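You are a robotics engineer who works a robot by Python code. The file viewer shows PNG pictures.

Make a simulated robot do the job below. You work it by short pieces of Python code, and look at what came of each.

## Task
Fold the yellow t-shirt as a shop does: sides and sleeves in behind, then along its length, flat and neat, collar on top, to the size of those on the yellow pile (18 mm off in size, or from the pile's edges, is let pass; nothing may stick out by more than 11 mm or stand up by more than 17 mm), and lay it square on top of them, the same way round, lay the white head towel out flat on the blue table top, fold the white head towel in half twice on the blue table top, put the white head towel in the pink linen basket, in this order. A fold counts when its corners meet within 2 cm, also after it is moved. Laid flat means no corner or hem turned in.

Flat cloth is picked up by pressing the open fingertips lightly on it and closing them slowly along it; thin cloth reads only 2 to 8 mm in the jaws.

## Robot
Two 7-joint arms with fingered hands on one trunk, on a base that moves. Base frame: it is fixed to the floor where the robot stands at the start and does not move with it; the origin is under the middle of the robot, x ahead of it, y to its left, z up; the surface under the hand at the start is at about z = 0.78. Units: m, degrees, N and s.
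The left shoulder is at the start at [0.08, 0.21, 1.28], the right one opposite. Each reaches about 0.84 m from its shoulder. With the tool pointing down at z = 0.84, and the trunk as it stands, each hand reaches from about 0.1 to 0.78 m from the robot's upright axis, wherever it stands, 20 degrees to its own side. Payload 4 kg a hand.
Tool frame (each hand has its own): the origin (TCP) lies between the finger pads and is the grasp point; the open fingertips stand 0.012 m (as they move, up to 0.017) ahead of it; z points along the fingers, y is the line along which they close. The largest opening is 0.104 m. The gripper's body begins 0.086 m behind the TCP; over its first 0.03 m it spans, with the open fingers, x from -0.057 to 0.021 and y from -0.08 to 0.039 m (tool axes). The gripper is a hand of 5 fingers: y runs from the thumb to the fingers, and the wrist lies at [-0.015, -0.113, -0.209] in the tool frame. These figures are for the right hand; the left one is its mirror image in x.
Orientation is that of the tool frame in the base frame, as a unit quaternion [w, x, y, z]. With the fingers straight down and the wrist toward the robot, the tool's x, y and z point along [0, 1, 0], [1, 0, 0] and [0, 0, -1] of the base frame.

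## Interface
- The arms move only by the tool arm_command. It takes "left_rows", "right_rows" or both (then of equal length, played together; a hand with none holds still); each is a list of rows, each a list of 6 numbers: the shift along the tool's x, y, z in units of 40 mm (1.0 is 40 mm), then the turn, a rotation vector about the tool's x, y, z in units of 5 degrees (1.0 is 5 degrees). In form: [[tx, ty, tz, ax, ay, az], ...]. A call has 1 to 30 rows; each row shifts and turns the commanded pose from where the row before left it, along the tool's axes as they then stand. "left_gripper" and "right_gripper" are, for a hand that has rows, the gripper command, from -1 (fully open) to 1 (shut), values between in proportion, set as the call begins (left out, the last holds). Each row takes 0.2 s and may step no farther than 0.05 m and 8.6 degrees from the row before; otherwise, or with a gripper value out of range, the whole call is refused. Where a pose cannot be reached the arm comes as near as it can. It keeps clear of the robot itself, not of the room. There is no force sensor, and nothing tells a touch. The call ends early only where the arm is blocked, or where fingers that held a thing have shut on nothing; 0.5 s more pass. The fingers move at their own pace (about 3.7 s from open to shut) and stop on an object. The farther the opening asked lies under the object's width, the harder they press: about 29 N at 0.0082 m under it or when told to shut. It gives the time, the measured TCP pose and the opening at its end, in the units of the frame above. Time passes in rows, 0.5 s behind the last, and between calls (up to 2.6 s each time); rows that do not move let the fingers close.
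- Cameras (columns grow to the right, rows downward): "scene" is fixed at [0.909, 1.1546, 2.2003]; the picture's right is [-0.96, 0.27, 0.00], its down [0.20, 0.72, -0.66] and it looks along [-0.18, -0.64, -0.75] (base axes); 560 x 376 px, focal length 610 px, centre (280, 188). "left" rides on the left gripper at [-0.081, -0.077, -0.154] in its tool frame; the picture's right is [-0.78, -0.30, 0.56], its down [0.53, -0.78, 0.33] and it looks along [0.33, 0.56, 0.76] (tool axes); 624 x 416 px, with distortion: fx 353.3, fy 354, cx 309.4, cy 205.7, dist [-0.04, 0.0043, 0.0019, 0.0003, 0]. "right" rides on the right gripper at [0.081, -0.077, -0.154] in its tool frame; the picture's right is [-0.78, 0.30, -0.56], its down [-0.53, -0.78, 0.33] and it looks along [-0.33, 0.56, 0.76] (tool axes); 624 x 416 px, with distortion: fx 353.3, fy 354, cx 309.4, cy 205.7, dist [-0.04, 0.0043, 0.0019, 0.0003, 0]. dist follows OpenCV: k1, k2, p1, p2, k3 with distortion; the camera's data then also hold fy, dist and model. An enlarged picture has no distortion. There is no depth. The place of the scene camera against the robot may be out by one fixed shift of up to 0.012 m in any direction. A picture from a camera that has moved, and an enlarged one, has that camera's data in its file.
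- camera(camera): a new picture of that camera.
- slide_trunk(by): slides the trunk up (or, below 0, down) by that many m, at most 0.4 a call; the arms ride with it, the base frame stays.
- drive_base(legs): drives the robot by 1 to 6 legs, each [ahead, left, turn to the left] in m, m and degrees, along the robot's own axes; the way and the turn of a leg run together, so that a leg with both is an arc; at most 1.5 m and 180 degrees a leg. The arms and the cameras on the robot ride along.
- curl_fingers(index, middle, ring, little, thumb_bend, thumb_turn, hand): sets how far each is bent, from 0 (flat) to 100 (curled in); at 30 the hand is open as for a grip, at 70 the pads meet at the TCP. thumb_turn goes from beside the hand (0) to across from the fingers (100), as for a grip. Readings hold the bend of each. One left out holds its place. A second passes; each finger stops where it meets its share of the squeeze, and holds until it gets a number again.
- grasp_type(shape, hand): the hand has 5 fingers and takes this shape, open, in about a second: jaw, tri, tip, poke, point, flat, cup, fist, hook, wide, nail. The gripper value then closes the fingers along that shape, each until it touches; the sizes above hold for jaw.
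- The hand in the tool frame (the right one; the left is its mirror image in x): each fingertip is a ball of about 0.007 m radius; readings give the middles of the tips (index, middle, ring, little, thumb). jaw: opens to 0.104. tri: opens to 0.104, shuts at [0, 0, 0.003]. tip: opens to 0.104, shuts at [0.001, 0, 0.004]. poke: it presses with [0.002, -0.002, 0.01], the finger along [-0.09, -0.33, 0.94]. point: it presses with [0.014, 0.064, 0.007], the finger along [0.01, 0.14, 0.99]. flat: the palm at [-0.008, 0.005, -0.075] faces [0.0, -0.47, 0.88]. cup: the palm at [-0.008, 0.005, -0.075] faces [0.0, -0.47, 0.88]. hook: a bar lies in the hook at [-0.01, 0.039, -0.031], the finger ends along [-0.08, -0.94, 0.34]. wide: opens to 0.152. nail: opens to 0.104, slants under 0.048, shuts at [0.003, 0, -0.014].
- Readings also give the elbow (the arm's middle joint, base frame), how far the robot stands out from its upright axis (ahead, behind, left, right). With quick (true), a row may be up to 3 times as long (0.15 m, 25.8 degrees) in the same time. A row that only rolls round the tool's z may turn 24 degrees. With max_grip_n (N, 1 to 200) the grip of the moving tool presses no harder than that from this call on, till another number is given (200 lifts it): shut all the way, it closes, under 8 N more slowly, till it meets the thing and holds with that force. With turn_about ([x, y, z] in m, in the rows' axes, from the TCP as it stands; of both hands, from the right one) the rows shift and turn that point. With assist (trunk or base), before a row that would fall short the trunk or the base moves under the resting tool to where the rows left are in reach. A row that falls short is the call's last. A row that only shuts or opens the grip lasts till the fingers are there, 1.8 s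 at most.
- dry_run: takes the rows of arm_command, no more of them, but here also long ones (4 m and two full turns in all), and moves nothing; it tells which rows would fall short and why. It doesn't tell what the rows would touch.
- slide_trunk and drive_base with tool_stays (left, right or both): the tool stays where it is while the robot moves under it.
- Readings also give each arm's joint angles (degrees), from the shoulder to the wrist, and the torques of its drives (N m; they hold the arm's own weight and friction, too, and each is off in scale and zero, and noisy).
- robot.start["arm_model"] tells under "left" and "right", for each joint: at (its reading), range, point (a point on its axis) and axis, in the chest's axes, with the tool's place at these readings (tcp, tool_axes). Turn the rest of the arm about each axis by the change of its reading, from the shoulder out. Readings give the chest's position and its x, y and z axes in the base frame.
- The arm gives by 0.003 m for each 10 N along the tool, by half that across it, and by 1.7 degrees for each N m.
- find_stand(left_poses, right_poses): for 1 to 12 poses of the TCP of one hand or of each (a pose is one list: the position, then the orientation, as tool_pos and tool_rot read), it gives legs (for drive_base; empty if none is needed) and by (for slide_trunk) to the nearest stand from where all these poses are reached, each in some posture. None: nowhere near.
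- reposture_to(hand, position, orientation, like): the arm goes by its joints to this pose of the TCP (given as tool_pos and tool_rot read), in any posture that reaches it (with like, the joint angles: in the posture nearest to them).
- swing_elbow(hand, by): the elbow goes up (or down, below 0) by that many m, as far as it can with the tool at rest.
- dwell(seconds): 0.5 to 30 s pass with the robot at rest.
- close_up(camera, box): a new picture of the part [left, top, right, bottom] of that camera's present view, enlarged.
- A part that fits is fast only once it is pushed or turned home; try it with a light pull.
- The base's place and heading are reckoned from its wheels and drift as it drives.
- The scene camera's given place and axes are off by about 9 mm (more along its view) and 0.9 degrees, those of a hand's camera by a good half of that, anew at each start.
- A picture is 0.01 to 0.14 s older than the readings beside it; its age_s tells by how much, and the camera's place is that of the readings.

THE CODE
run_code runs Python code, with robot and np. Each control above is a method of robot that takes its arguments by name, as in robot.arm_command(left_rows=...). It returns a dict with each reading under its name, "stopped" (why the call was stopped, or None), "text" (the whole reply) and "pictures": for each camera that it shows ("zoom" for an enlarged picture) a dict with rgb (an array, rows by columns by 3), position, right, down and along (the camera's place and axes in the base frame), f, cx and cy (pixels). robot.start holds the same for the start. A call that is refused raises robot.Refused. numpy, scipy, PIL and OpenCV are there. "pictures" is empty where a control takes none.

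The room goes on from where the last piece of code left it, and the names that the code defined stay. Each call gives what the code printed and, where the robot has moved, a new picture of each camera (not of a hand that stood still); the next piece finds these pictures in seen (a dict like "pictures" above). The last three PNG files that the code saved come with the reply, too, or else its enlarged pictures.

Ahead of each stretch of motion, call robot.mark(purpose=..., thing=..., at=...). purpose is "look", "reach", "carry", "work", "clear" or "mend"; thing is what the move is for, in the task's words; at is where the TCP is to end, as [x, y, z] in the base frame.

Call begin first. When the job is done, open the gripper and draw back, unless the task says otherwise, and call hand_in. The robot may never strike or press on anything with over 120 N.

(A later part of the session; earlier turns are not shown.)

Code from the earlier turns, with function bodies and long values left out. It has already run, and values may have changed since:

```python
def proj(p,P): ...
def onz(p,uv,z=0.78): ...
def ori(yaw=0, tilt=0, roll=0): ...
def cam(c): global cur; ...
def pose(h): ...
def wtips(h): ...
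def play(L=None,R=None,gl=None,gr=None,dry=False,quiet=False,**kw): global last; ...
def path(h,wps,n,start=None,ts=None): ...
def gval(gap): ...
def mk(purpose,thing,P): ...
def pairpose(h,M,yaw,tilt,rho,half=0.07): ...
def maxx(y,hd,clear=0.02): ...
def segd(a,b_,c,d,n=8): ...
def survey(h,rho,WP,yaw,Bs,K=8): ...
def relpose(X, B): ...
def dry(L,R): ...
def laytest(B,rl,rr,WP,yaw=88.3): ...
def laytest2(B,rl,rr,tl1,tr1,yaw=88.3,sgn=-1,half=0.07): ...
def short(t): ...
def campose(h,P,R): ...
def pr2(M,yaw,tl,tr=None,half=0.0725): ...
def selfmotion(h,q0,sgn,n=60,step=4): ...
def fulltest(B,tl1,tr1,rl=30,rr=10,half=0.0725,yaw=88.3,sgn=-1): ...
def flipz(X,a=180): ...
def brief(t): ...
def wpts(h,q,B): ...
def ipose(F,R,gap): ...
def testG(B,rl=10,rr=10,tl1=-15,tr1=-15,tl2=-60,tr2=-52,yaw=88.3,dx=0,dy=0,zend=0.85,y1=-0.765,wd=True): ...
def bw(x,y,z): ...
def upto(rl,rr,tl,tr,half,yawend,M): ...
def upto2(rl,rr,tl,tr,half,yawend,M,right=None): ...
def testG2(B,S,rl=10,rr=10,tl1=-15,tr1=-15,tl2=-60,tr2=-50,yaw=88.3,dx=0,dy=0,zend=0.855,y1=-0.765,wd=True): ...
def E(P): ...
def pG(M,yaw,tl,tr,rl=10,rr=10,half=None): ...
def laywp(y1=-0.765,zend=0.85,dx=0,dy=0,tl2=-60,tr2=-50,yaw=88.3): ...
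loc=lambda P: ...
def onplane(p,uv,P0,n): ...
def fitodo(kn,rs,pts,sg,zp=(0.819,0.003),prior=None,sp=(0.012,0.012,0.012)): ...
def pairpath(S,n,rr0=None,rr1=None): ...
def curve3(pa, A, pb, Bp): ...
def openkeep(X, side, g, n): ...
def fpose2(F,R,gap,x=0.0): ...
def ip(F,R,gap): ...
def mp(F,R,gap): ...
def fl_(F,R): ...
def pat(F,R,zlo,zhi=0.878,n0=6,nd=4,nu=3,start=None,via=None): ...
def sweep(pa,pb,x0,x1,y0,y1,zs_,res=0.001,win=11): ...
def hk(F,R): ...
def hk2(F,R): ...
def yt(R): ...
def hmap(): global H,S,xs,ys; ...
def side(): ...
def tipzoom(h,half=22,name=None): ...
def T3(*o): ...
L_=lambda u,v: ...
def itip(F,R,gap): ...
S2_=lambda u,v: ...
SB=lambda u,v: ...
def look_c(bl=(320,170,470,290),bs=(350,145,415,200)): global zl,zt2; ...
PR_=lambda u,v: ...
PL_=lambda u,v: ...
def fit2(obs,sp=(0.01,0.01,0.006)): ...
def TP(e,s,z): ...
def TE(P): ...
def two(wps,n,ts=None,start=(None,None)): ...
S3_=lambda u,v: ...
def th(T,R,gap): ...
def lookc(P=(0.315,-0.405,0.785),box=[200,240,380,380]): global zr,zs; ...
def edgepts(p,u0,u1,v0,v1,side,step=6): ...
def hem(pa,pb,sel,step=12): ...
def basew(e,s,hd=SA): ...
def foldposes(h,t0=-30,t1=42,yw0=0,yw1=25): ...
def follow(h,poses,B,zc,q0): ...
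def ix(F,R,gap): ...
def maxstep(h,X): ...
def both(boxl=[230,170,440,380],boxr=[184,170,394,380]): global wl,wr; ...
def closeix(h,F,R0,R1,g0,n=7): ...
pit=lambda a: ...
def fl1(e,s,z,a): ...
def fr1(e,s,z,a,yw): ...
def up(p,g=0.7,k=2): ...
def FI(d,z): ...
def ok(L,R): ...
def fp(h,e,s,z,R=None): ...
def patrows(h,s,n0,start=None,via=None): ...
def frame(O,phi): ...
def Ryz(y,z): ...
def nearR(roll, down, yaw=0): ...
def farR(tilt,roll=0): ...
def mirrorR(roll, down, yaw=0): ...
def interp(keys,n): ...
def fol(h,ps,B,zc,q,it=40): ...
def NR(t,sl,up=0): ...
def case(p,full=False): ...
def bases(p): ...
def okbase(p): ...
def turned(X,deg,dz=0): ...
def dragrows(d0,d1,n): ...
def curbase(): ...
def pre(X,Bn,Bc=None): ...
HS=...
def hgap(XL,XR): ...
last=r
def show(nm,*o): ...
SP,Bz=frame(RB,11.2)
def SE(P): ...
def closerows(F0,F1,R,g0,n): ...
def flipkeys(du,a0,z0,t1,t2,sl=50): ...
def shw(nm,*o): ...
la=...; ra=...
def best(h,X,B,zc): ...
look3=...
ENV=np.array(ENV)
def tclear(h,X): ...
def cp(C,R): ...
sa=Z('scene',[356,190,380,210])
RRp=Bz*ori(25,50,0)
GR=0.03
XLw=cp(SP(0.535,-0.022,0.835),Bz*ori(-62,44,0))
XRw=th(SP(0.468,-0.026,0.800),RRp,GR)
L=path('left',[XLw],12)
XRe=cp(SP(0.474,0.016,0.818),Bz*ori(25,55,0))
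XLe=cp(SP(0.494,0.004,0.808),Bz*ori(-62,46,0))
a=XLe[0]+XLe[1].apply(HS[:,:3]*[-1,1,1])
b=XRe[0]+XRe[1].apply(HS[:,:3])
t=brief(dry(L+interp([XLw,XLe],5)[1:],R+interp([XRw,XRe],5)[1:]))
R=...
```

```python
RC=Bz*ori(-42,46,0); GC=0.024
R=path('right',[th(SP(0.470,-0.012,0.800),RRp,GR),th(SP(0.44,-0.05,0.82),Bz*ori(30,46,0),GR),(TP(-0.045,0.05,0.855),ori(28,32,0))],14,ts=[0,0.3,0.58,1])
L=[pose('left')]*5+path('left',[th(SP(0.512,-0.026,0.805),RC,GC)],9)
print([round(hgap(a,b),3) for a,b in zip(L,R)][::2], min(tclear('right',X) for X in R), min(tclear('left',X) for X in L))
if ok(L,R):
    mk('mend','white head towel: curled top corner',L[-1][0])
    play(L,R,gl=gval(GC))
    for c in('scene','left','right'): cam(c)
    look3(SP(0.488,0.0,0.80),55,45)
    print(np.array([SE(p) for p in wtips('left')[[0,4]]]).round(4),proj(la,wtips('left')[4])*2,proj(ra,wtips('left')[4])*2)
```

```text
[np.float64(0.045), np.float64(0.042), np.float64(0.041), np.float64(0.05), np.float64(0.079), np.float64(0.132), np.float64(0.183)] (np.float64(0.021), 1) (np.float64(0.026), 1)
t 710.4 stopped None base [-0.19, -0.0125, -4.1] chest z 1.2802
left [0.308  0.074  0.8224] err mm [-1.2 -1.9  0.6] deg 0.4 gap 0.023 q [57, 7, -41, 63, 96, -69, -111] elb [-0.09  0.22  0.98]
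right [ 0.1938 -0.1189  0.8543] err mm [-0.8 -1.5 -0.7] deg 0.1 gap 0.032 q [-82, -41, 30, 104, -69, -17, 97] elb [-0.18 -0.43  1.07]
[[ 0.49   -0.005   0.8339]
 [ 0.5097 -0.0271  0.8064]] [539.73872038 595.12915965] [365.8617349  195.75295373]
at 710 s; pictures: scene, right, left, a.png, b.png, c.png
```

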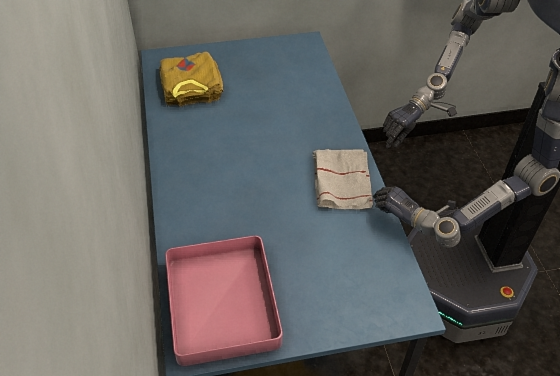

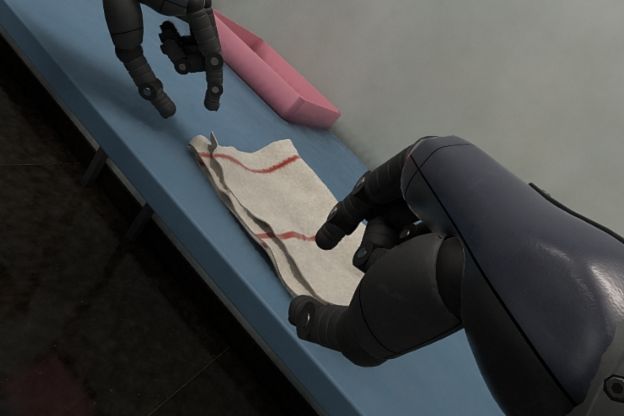

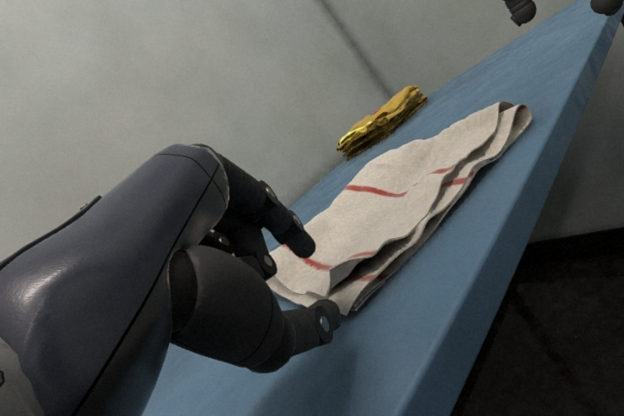

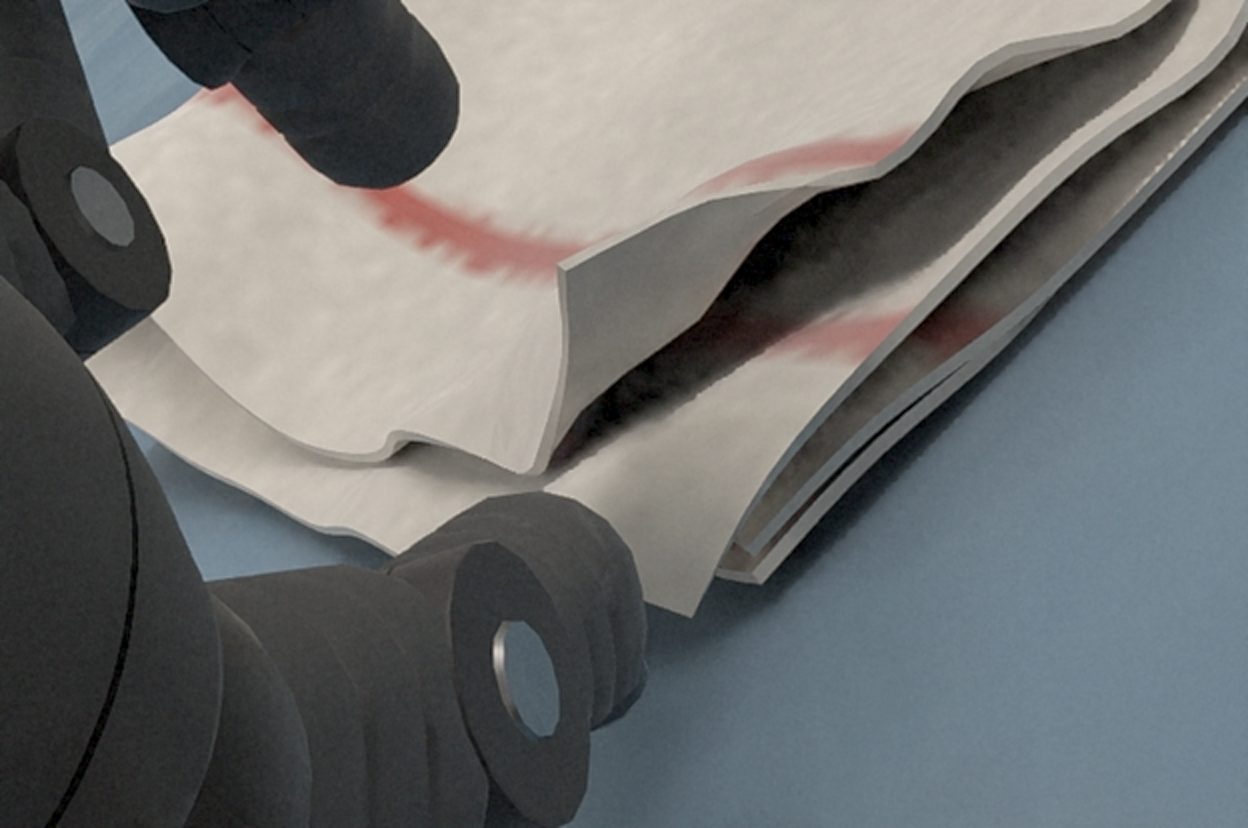

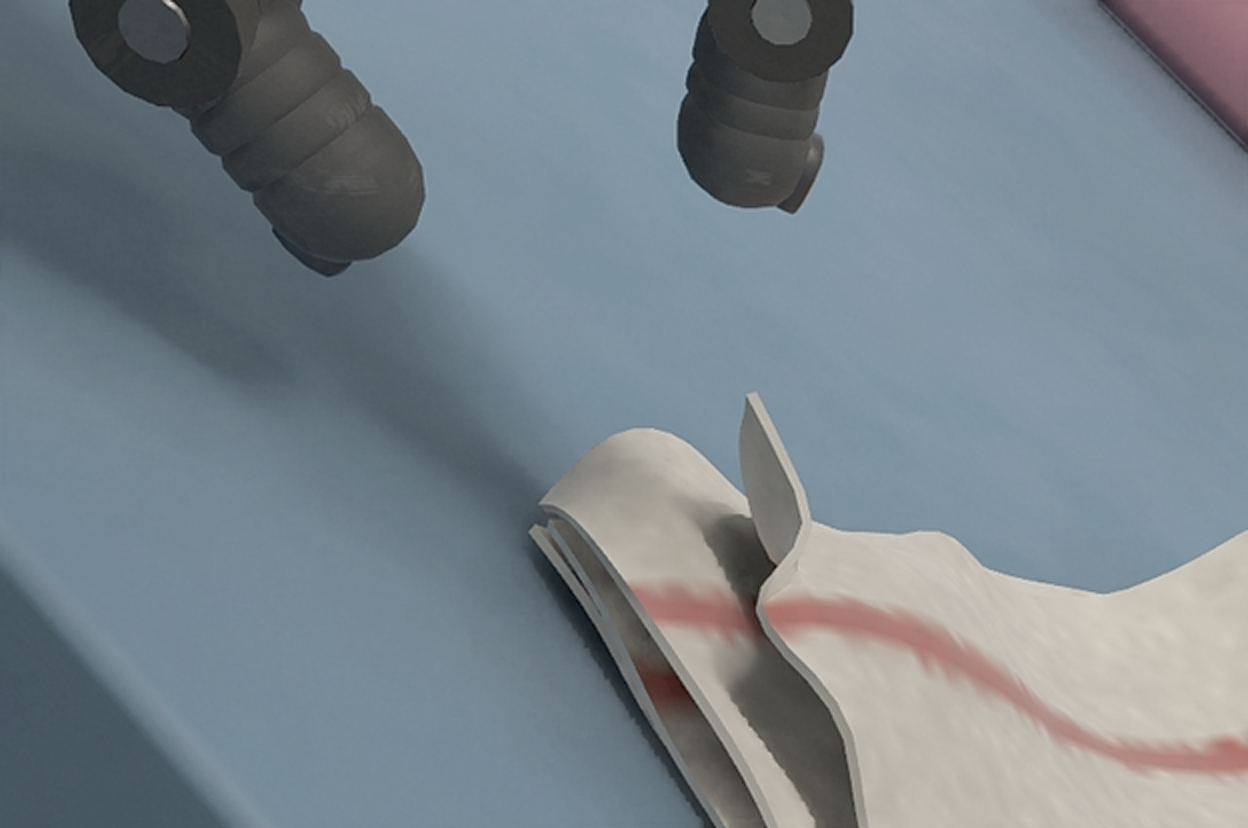

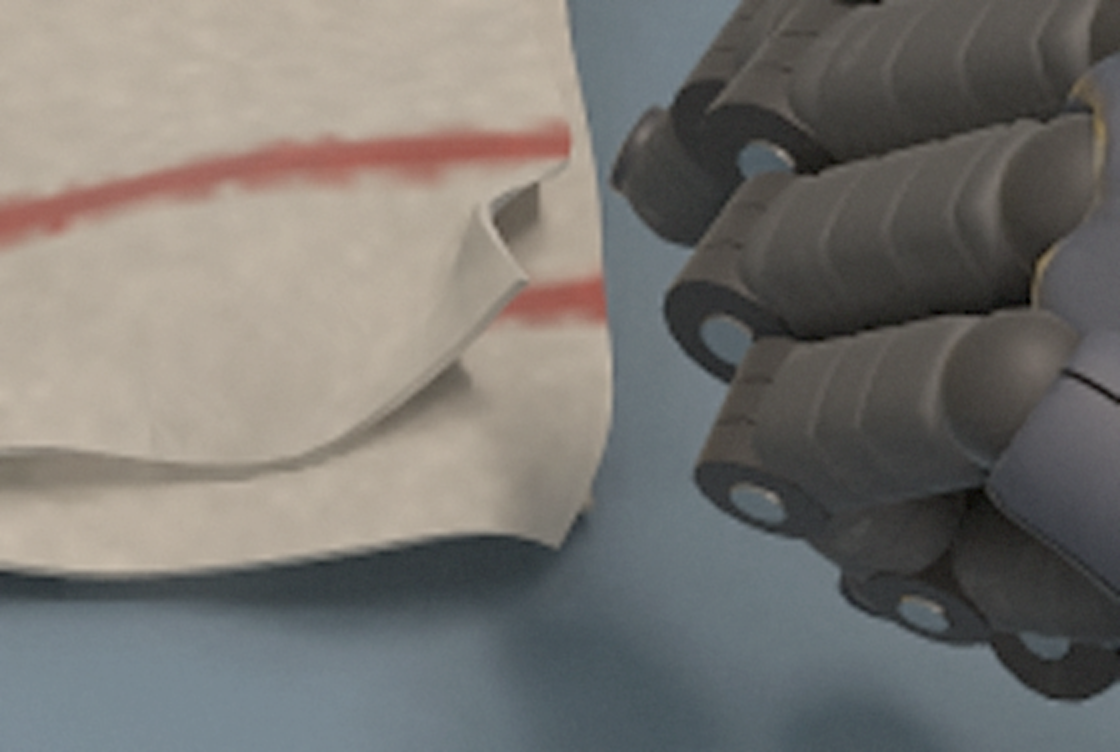

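```python
print(SE(wtips(last,'left')[4]) if False else '')
```

```text
at 710 s; pictures: none, as the robot has not moved
```

```python
look3(SP(0.482,0.005,0.803))
print(SE(wtips('left')[4]).round(4), SE(wtips('left')[0]).round(4), SE(wtips('right')[4]).round(4))
print(yt(pose('left')[1]) if callable(yt) else '', yt(pose('right')[1]))
```

```text
[ 0.5097 -0.0271  0.8064] [ 0.49   -0.005   0.8339] [ 0.2756 -0.093   0.841 ]
(np.float64(-56.6), np.float64(46.0), array([ 0., -0.,  0.])) (np.float64(28.0), np.float64(32.0), array([ 0., -0.,  0.]))
at 710 s; pictures: a.png, b.png, c.png
```

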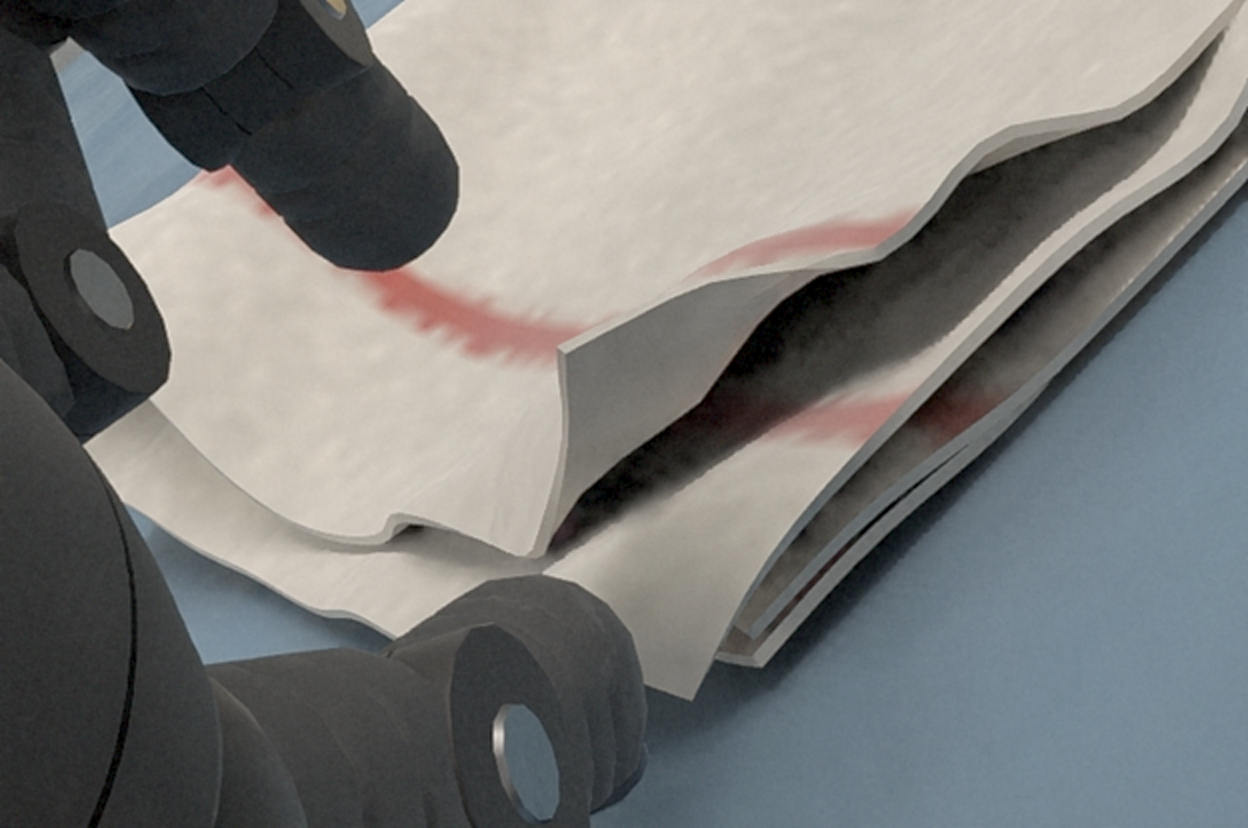

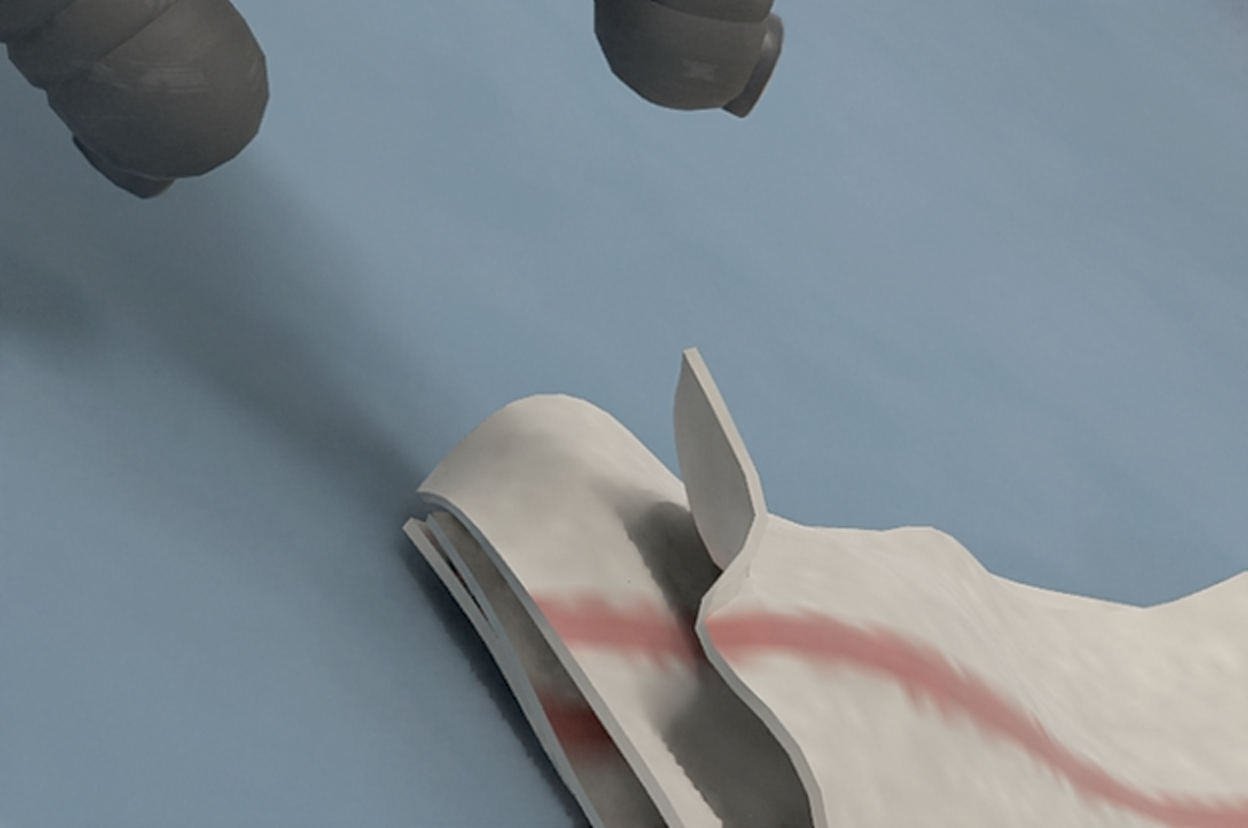

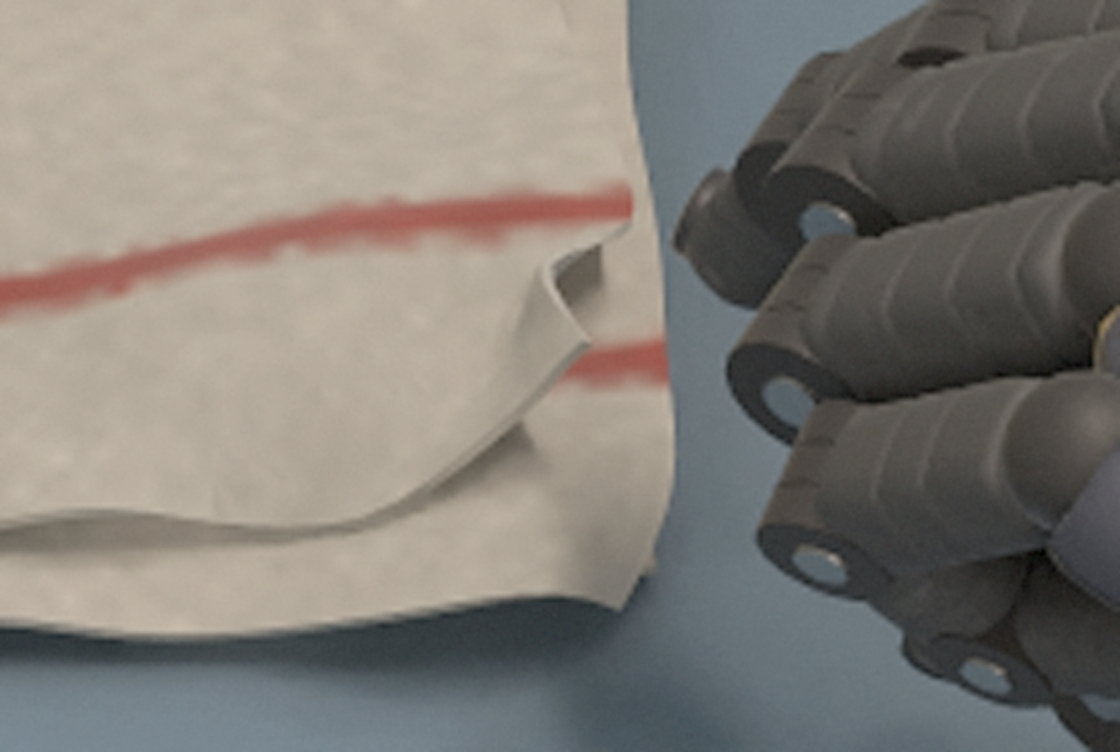

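```python
shw('RO tip',(la,(562,349)),(ra,(689,350)),(sa,(587,343)))
shw('RO tip lr',(la,(562,349)),(ra,(689,350)))
shw('hem foot',(la,(540,555)),(sa,(400,500)))
shw('RI',(la,(693,699)),(sa,(622,610)))
shw('LB',(la,(762,665)),(ra,(404,528)))
shw('side stripe',(la,(905,232)),(ra,(703,625)),(sa,(630,200)))
shw('side bend',(la,(690,288)),(ra,(760,515)),(sa,(548,270)))
for z in (0.79,0.795,0.8):
    print(z,SE(onz(la,np.array((540,555))/2,z)).round(4), SE(onz(sa,np.array((380,512))/2,z)).round(4))
```

```text
RO tip [0.4825 0.006  0.8106] [0.2 0.3 0.2]
RO tip lr [0.4826 0.0059 0.8105] [0.3 0.3]
hem foot [0.4895 0.0231 0.7936] [1.1 1.1]
RI [0.494  0.0006 0.7839] [0.1 0.1]
LB [ 0.4889 -0.0035  0.7832] [0.3 0.3]
side stripe [ 0.4556 -0.0029  0.8005] [0.6 1.  1.1]
side bend [0.4686 0.0082 0.8053] [0.8 0.8 0.5]
0.79 [0.4882 0.0306 0.79  ] [0.4865 0.0244 0.79  ]
0.795 [0.4918 0.0178 0.795 ] [0.4908 0.0254 0.795 ]
0.8 [0.4954 0.005  0.8   ] [0.4951 0.0263 0.8   ]
at 710 s; pictures: none, as the robot has not moved
```

```python
shw('RI hump',(ra,(555,395)),(sa,(555,596)))
RC=Bz*ori(-31,44,0)
Tt=SP(0.4797,0.0035,0.7988)
L=path('left',[th(SP(0.492,-0.012,0.8005),Bz*ori(-33,44.5,0),GC),th(Tt,RC,GC)],8)
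print(tclear('left',L[-1]))
if ok(L,None):
    mk('mend','white head towel',L[-1][0])
    r=play(L,None)
    print(SE(wtips('left')[4]).round(4),SE(wtips('left')[0]).round(4))
    both() if False else None
    cam('left');cam('right');cam('scene')
    look3(SP(0.480,0.008,0.803))
```

```text
RI hump [0.4987 0.0101 0.7934] [1.8 1.8]
(np.float64(0.02), 0)
t 713.2 stopped None base [-0.19, -0.0125, -4.1] chest z 1.2802
left [0.33   0.0368 0.8158] err mm [-1.6 -1.3  0.6] deg 0.0 gap 0.025 q [52, 1, -44, 68, 98, -50, -111] elb [-0.11  0.19  0.98]
[0.4777 0.002  0.8001] [0.4627 0.0265 0.827 ]
at 713 s; pictures: scene, left, a.png, b.png, c.png
```

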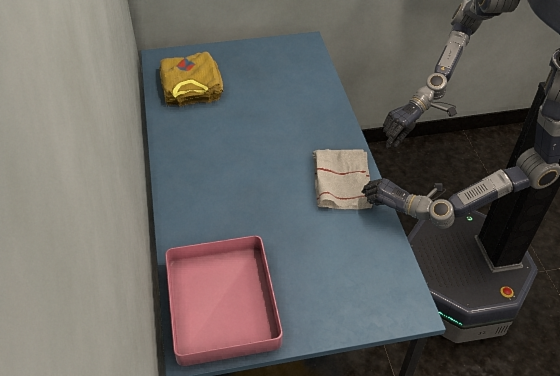

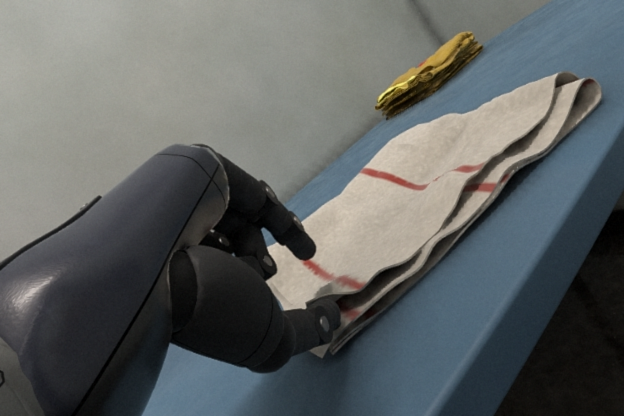

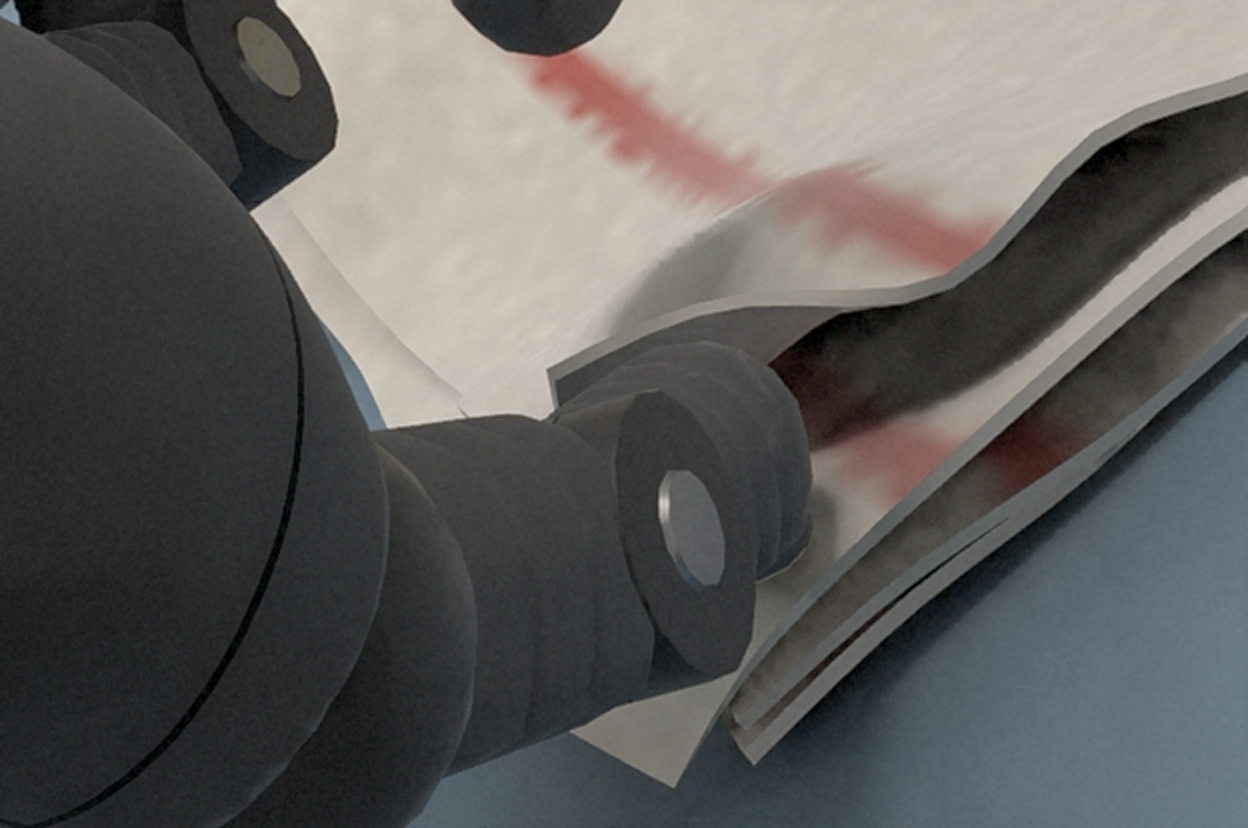

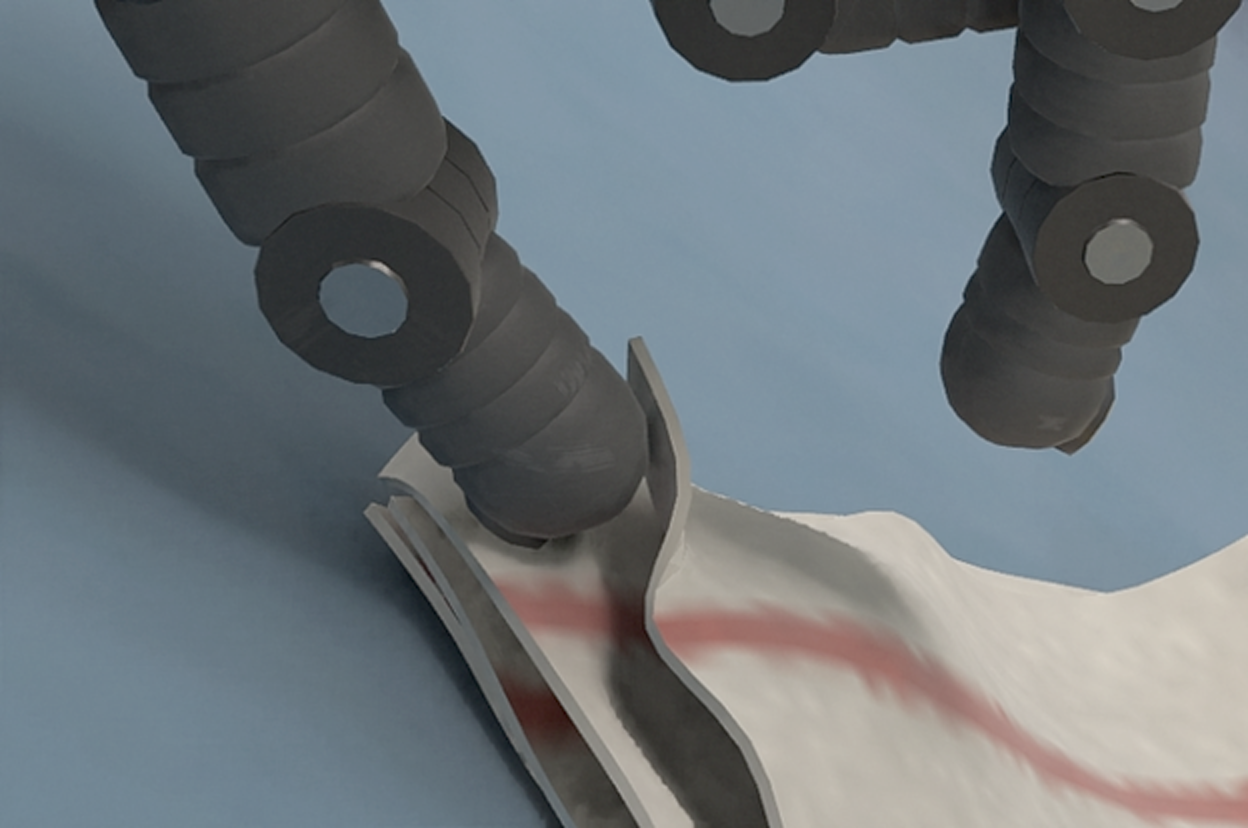

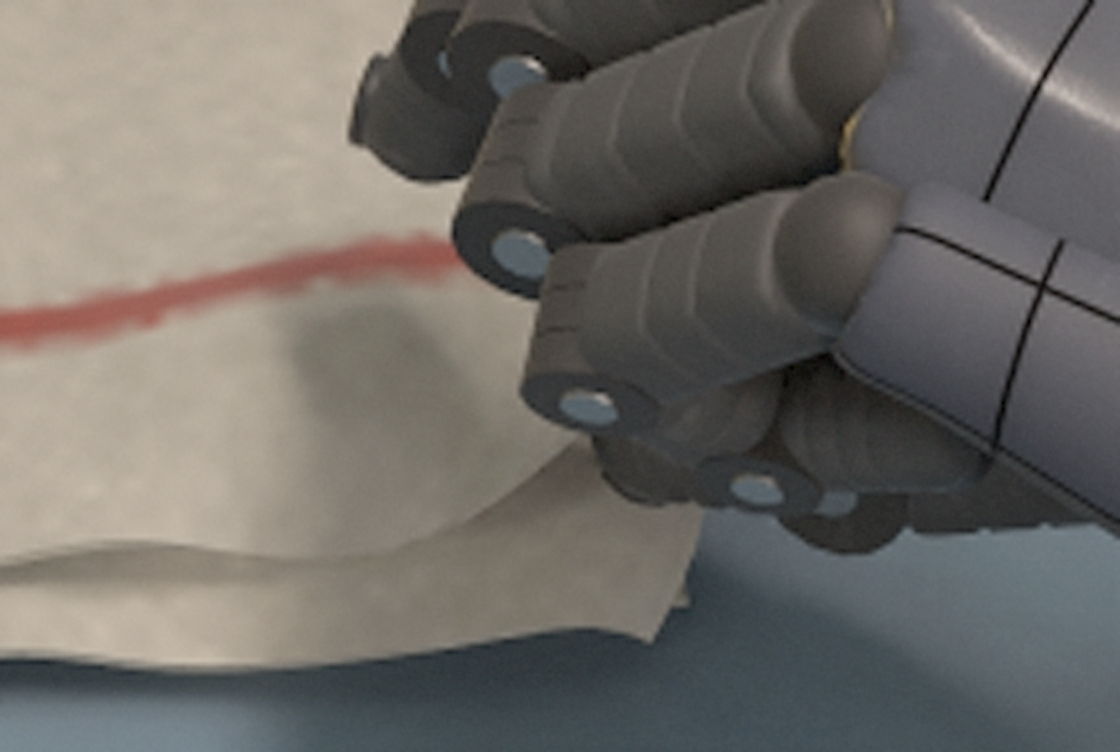

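```python
tp=shw('RO tip',(la,(549,368)),(ra,(634,338)))
tb=shw('thumb',(la,(705,447)),(ra,(558,450)))
print('thumb proj',proj(la,wtips('left')[4])*2,proj(ra,wtips('left')[4])*2,'index',proj(ra,wtips('left')[0])*2)
R_=pose('left')[1]
print('tip in tool rel thumb',R_.inv().apply(tp-wtips('left')[4]).round(4), R_.inv().apply(tp-tb).round(4))
sb=shw('side bend',(la,(735,300)),(ra,(685,490)))
print('side in tool rel thumb',R_.inv().apply(sb-wtips('left')[4]).round(4))
print('hem foot',R_.inv().apply(SP(0.4895,0.023,0.7936)-wtips('left')[4]).round(4))
print(np.round(last['left_fingertips'],4))
```

```text
RO tip [0.4824 0.0044 0.8101] [0.6 0.6]
thumb [ 0.4778 -0.0004  0.8004] [0.5 0.5]
thumb proj [705.61515397 444.38128412] [582.45573858 454.54942613] index [1046.46503211  377.60686403]
tip in tool rel thumb [ 0.0053  0.0067 -0.0074] [ 0.0064  0.008  -0.0057]
side bend [0.4696 0.0056 0.8043] [0.5 0.5]
side in tool rel thumb [-0.0051  0.0082  0.0021]
hem foot [0.0209 0.0041 0.013 ]
[[-0.0006  0.0198  0.0036]
 [ 0.0076 -0.0033 -0.0476]
 [ 0.0252 -0.0069 -0.0549]
 [ 0.0356 -0.0086 -0.0616]
 [-0.0004 -0.0196  0.0029]]
at 713 s; pictures: none, as the robot has not moved
```

```python
X0=pose('left'); R_=X0[1]
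T0=X0[0]+R_.apply([0,-(GC/2+0.008),0.0035])
T1=T0+R_.apply([0.0062,-0.0003,0.0018])
L=[]
for i in range(7):
    f=min(1,(i+1.3)/(0.023/0.028/0.2)); k=min(1,(i+1)/2)
    L.append(th(T0+(T1-T0)*k,R_,GC+(0.0015-GC)*f))
mk('mend','white head towel',L[-1][0])
r=play(L,None,gl=1)
print(SE(wtips('left')[4]).round(4),SE(wtips('left')[0]).round(4))
cam('left');cam('right');cam('scene')
look3(SP(0.480,0.010,0.803))
```

```text
t 715.0 stopped None base [-0.19, -0.0125, -4.1] chest z 1.2802
left [0.33   0.0463 0.8067] err mm [-1.2 -1.2  0.8] deg 0.0 gap 0.0 q [53, 2, -43, 65, 99, -51, -113] elb [-0.1   0.2   0.98]
[0.4825 0.0085 0.7981] [0.4762 0.014  0.8071]
at 715 s; pictures: scene, left, a.png, b.png, c.png
```

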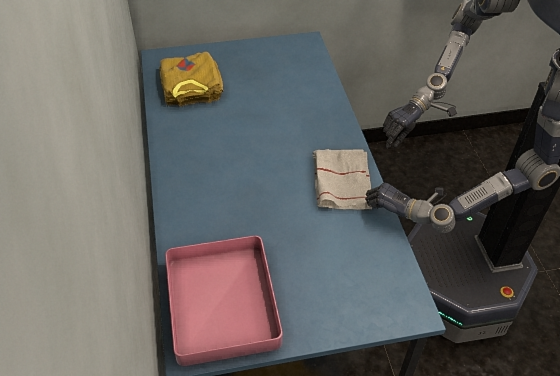

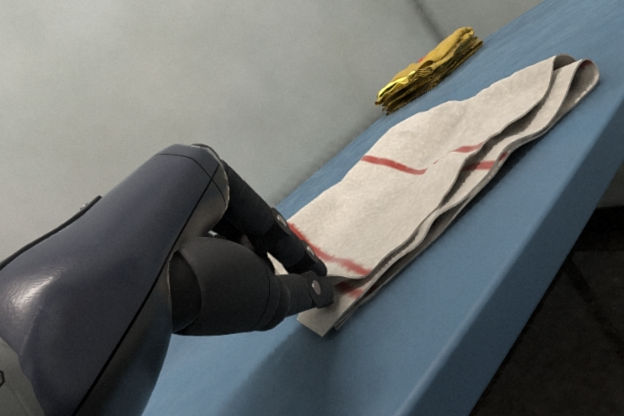

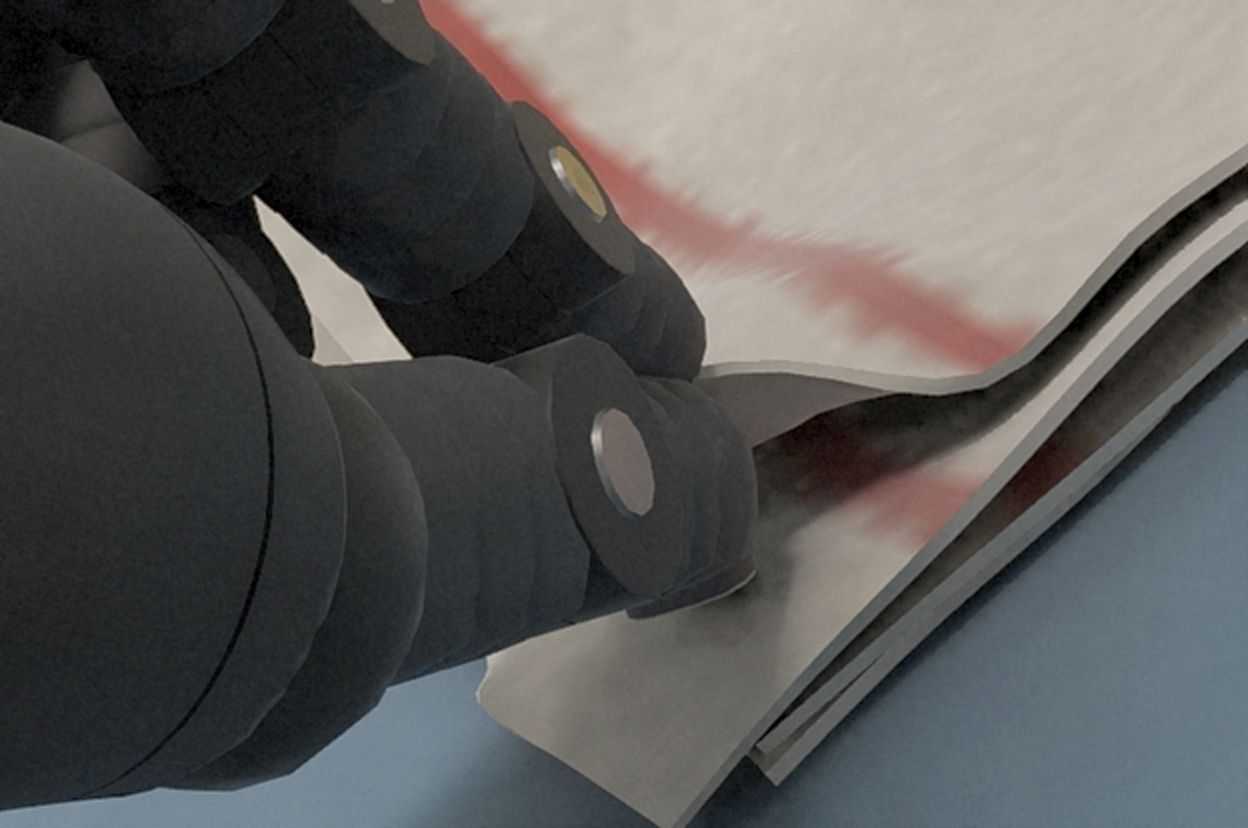

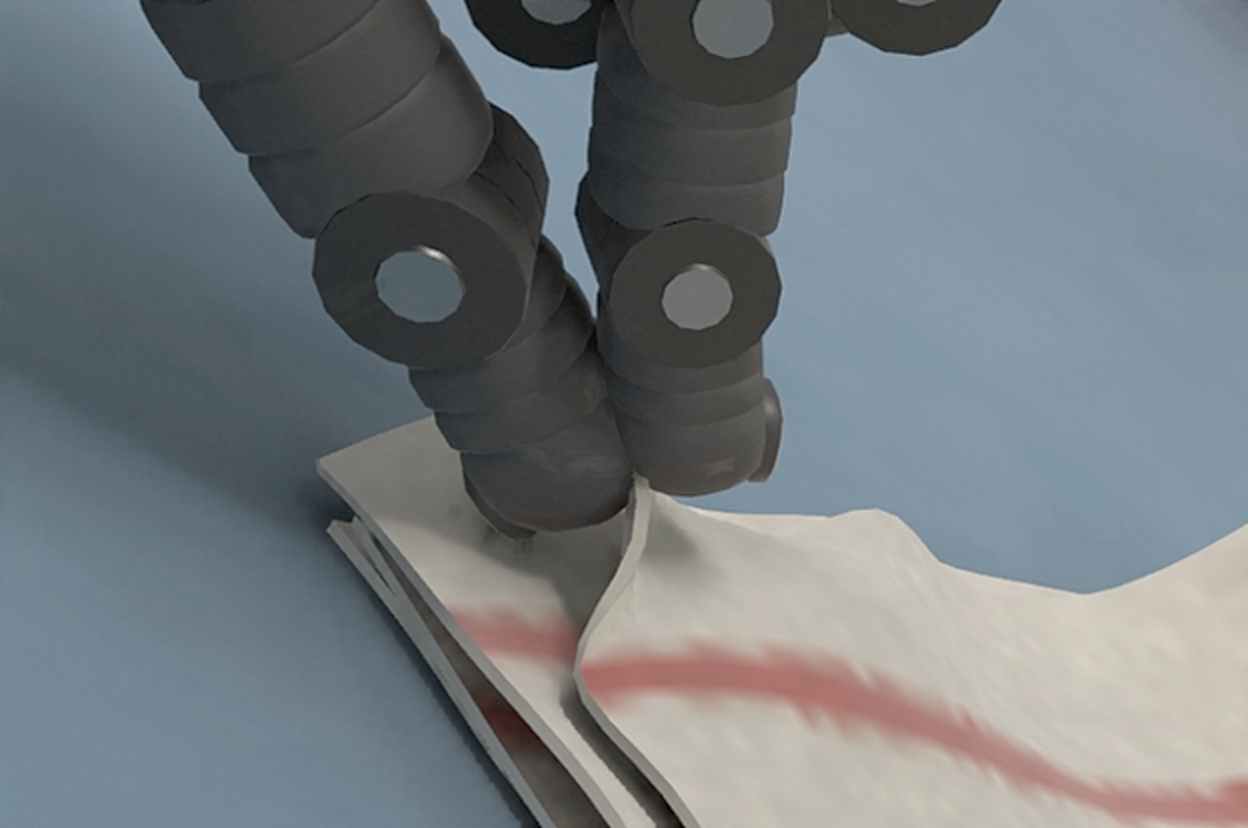

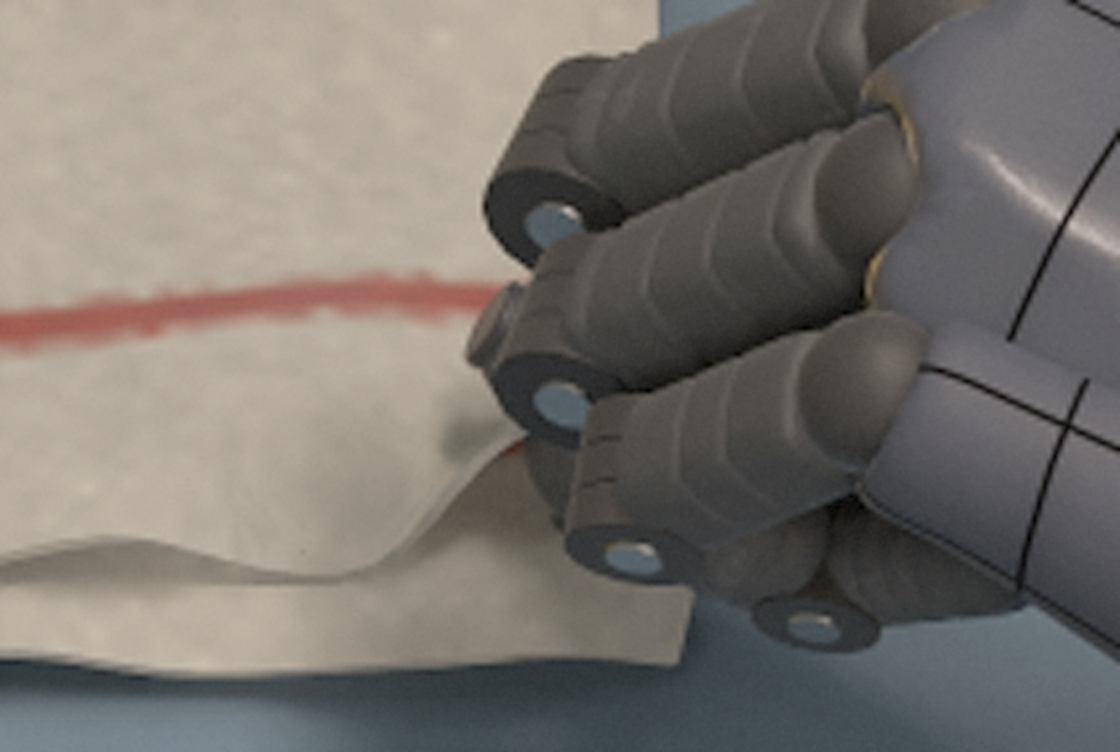

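```python
X0=pose('left'); C0=X0[0]+X0[1].apply([-0.002,-0.001,0.0043]); c0=SE(C0); print(c0.round(4))
dv=np.array([-0.62,0.78])
def WP(d,z,yaw,tilt): 
    p=c0[:2]+dv*d
    return cp(SP(p[0],p[1],z),Bz*ori(yaw,tilt,0))
wps=[WP(0.006,0.822,-33,54),WP(0.026,0.85,-36,68),WP(0.053,0.884,-38,80)]
L=path('left',wps,13)
print([tclear('left',X) for X in L])
print(ok(L,None))
print(hgap(L[-1],pose('right')))
```

```text
[0.4796 0.0118 0.8021]
[(np.float64(0.013), 1), (np.float64(0.017), 1), (np.float64(0.021), 1), (np.float64(0.026), 1), (np.float64(0.027), 6), (np.float64(0.021), 6), (np.float64(0.016), 6), (np.float64(0.009), 7), (np.float64(0.001), 7), (np.float64(-0.006), 7), (np.float64(-0.012), 7), (np.float64(-0.017), 7), (np.float64(-0.02), 7)]
True
0.16234910341468675
at 715 s; pictures: scene
```

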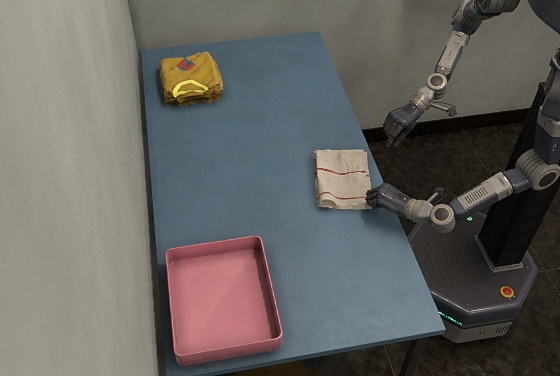

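```python
print(ENV.round(3))
for d,z in((0.045,0.87),(0.053,0.884),(0.06,0.895),(0.07,0.91)):
    for yaw in(-38,-20,-5):
        print(d,z,yaw,[ (t,float(tclear('left',WP(d,z,yaw,t))[0])) for t in(66,70,74,78,82)])
X=WP(0.06,0.895,-30,76); print([TE(p).round(3).tolist()+[round(p[2],3)] for p in X[0]+X[1].apply(ENV[:,:3])])
```

```text
[[ 0.    -0.008  0.004  0.008]
 [ 0.    -0.022 -0.014  0.011]
 [ 0.    -0.036 -0.045  0.014]
 [ 0.    -0.045 -0.075  0.02 ]
 [ 0.    -0.058 -0.105  0.024]
 [ 0.035 -0.056 -0.105  0.024]
 [ 0.015 -0.081 -0.15   0.042]
 [ 0.015 -0.113 -0.209  0.058]
 [-0.081 -0.077 -0.154  0.028]
 [ 0.045  0.    -0.07   0.018]]
0.045 0.87 -38 [(66, 0.024), (70, 0.009), (74, -0.006), (78, -0.02), (82, -0.032)]
0.045 0.87 -20 [(66, 0.044), (70, 0.032), (74, 0.02), (78, 0.009), (82, -0.003)]
0.045 0.87 -5 [(66, 0.053), (70, 0.043), (74, 0.032), (78, 0.022), (82, 0.011)]
0.053 0.884 -38 [(66, 0.036), (70, 0.02), (74, 0.004), (78, -0.012), (82, -0.027)]
0.053 0.884 -20 [(66, 0.056), (70, 0.044), (74, 0.032), (78, 0.02), (82, 0.008)]
0.053 0.884 -5 [(66, 0.063), (70, 0.052), (74, 0.041), (78, 0.029), (82, 0.018)]
0.06 0.895 -38 [(66, 0.045), (70, 0.029), (74, 0.012), (78, -0.004), (82, -0.02)]
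0.06 0.895 -20 [(66, 0.065), (70, 0.053), (74, 0.041), (78, 0.028), (82, 0.015)]
0.06 0.895 -5 [(66, 0.071), (70, 0.06), (74, 0.048), (78, 0.036), (82, 0.025)]
0.07 0.91 -38 [(66, 0.059), (70, 0.042), (74, 0.025), (78, 0.009), (82, -0.008)]
0.07 0.91 -20 [(66, 0.077), (70, 0.062), (74, 0.047), (78, 0.033), (82, 0.019)]
0.07 0.91 -5 [(66, 0.084), (70, 0.072), (74, 0.06), (78, 0.048), (82, 0.036)]
[[0.12, 0.177, 0.888, np.float64(0.888)], [0.105, 0.191, 0.879, np.float64(0.879)], [0.079, 0.213, 0.873, np.float64(0.873)], [0.056, 0.233, 0.871, np.float64(0.871)], [0.032, 0.255, 0.866, np.float64(0.866)], [0.055, 0.281, 0.868, np.float64(0.868)], [0.005, 0.298, 0.855, np.float64(0.855)], [-0.044, 0.341, 0.838, np.float64(0.838)], [-0.061, 0.228, 0.86, np.float64(0.86)], [0.097, 0.257, 0.914, np.float64(0.914)]]
at 715 s; pictures: none, as the robot has not moved
```

```python
wps=[WP(0.006,0.822,-29,54),WP(0.026,0.851,-25,68),WP(0.055,0.887,-22,80)]
L=path('left',wps,13)
print([float(tclear('left',X)[0]) for X in L], hgap(L[-1],pose('right')))
if min(tclear('left',X)[0] for X in L)>0.009 and ok(L,None):
    mk('mend','white head towel',L[-1][0])
    r=play(L,None)
    cam('left');cam('right');cam('scene')
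    look3(SP(0.45,0.045,0.845),hl=110,hr=90)
```

```text
[0.013, 0.017, 0.021, 0.027, 0.032, 0.028, 0.024, 0.021, 0.019, 0.017, 0.016, 0.016, 0.015] 0.11185485986506265
t 718.2 stopped None base [-0.19, -0.0125, -4.1] chest z 1.2802
left [0.3608 0.0035 0.8894] err mm [-1.4 -1.3  0.7] deg 0.1 gap 0.0 q [23, 10, -36, 44, 164, -69, -160] elb [-0.06  0.21  0.98]
at 718 s; pictures: scene, left, a.png, b.png, c.png
```

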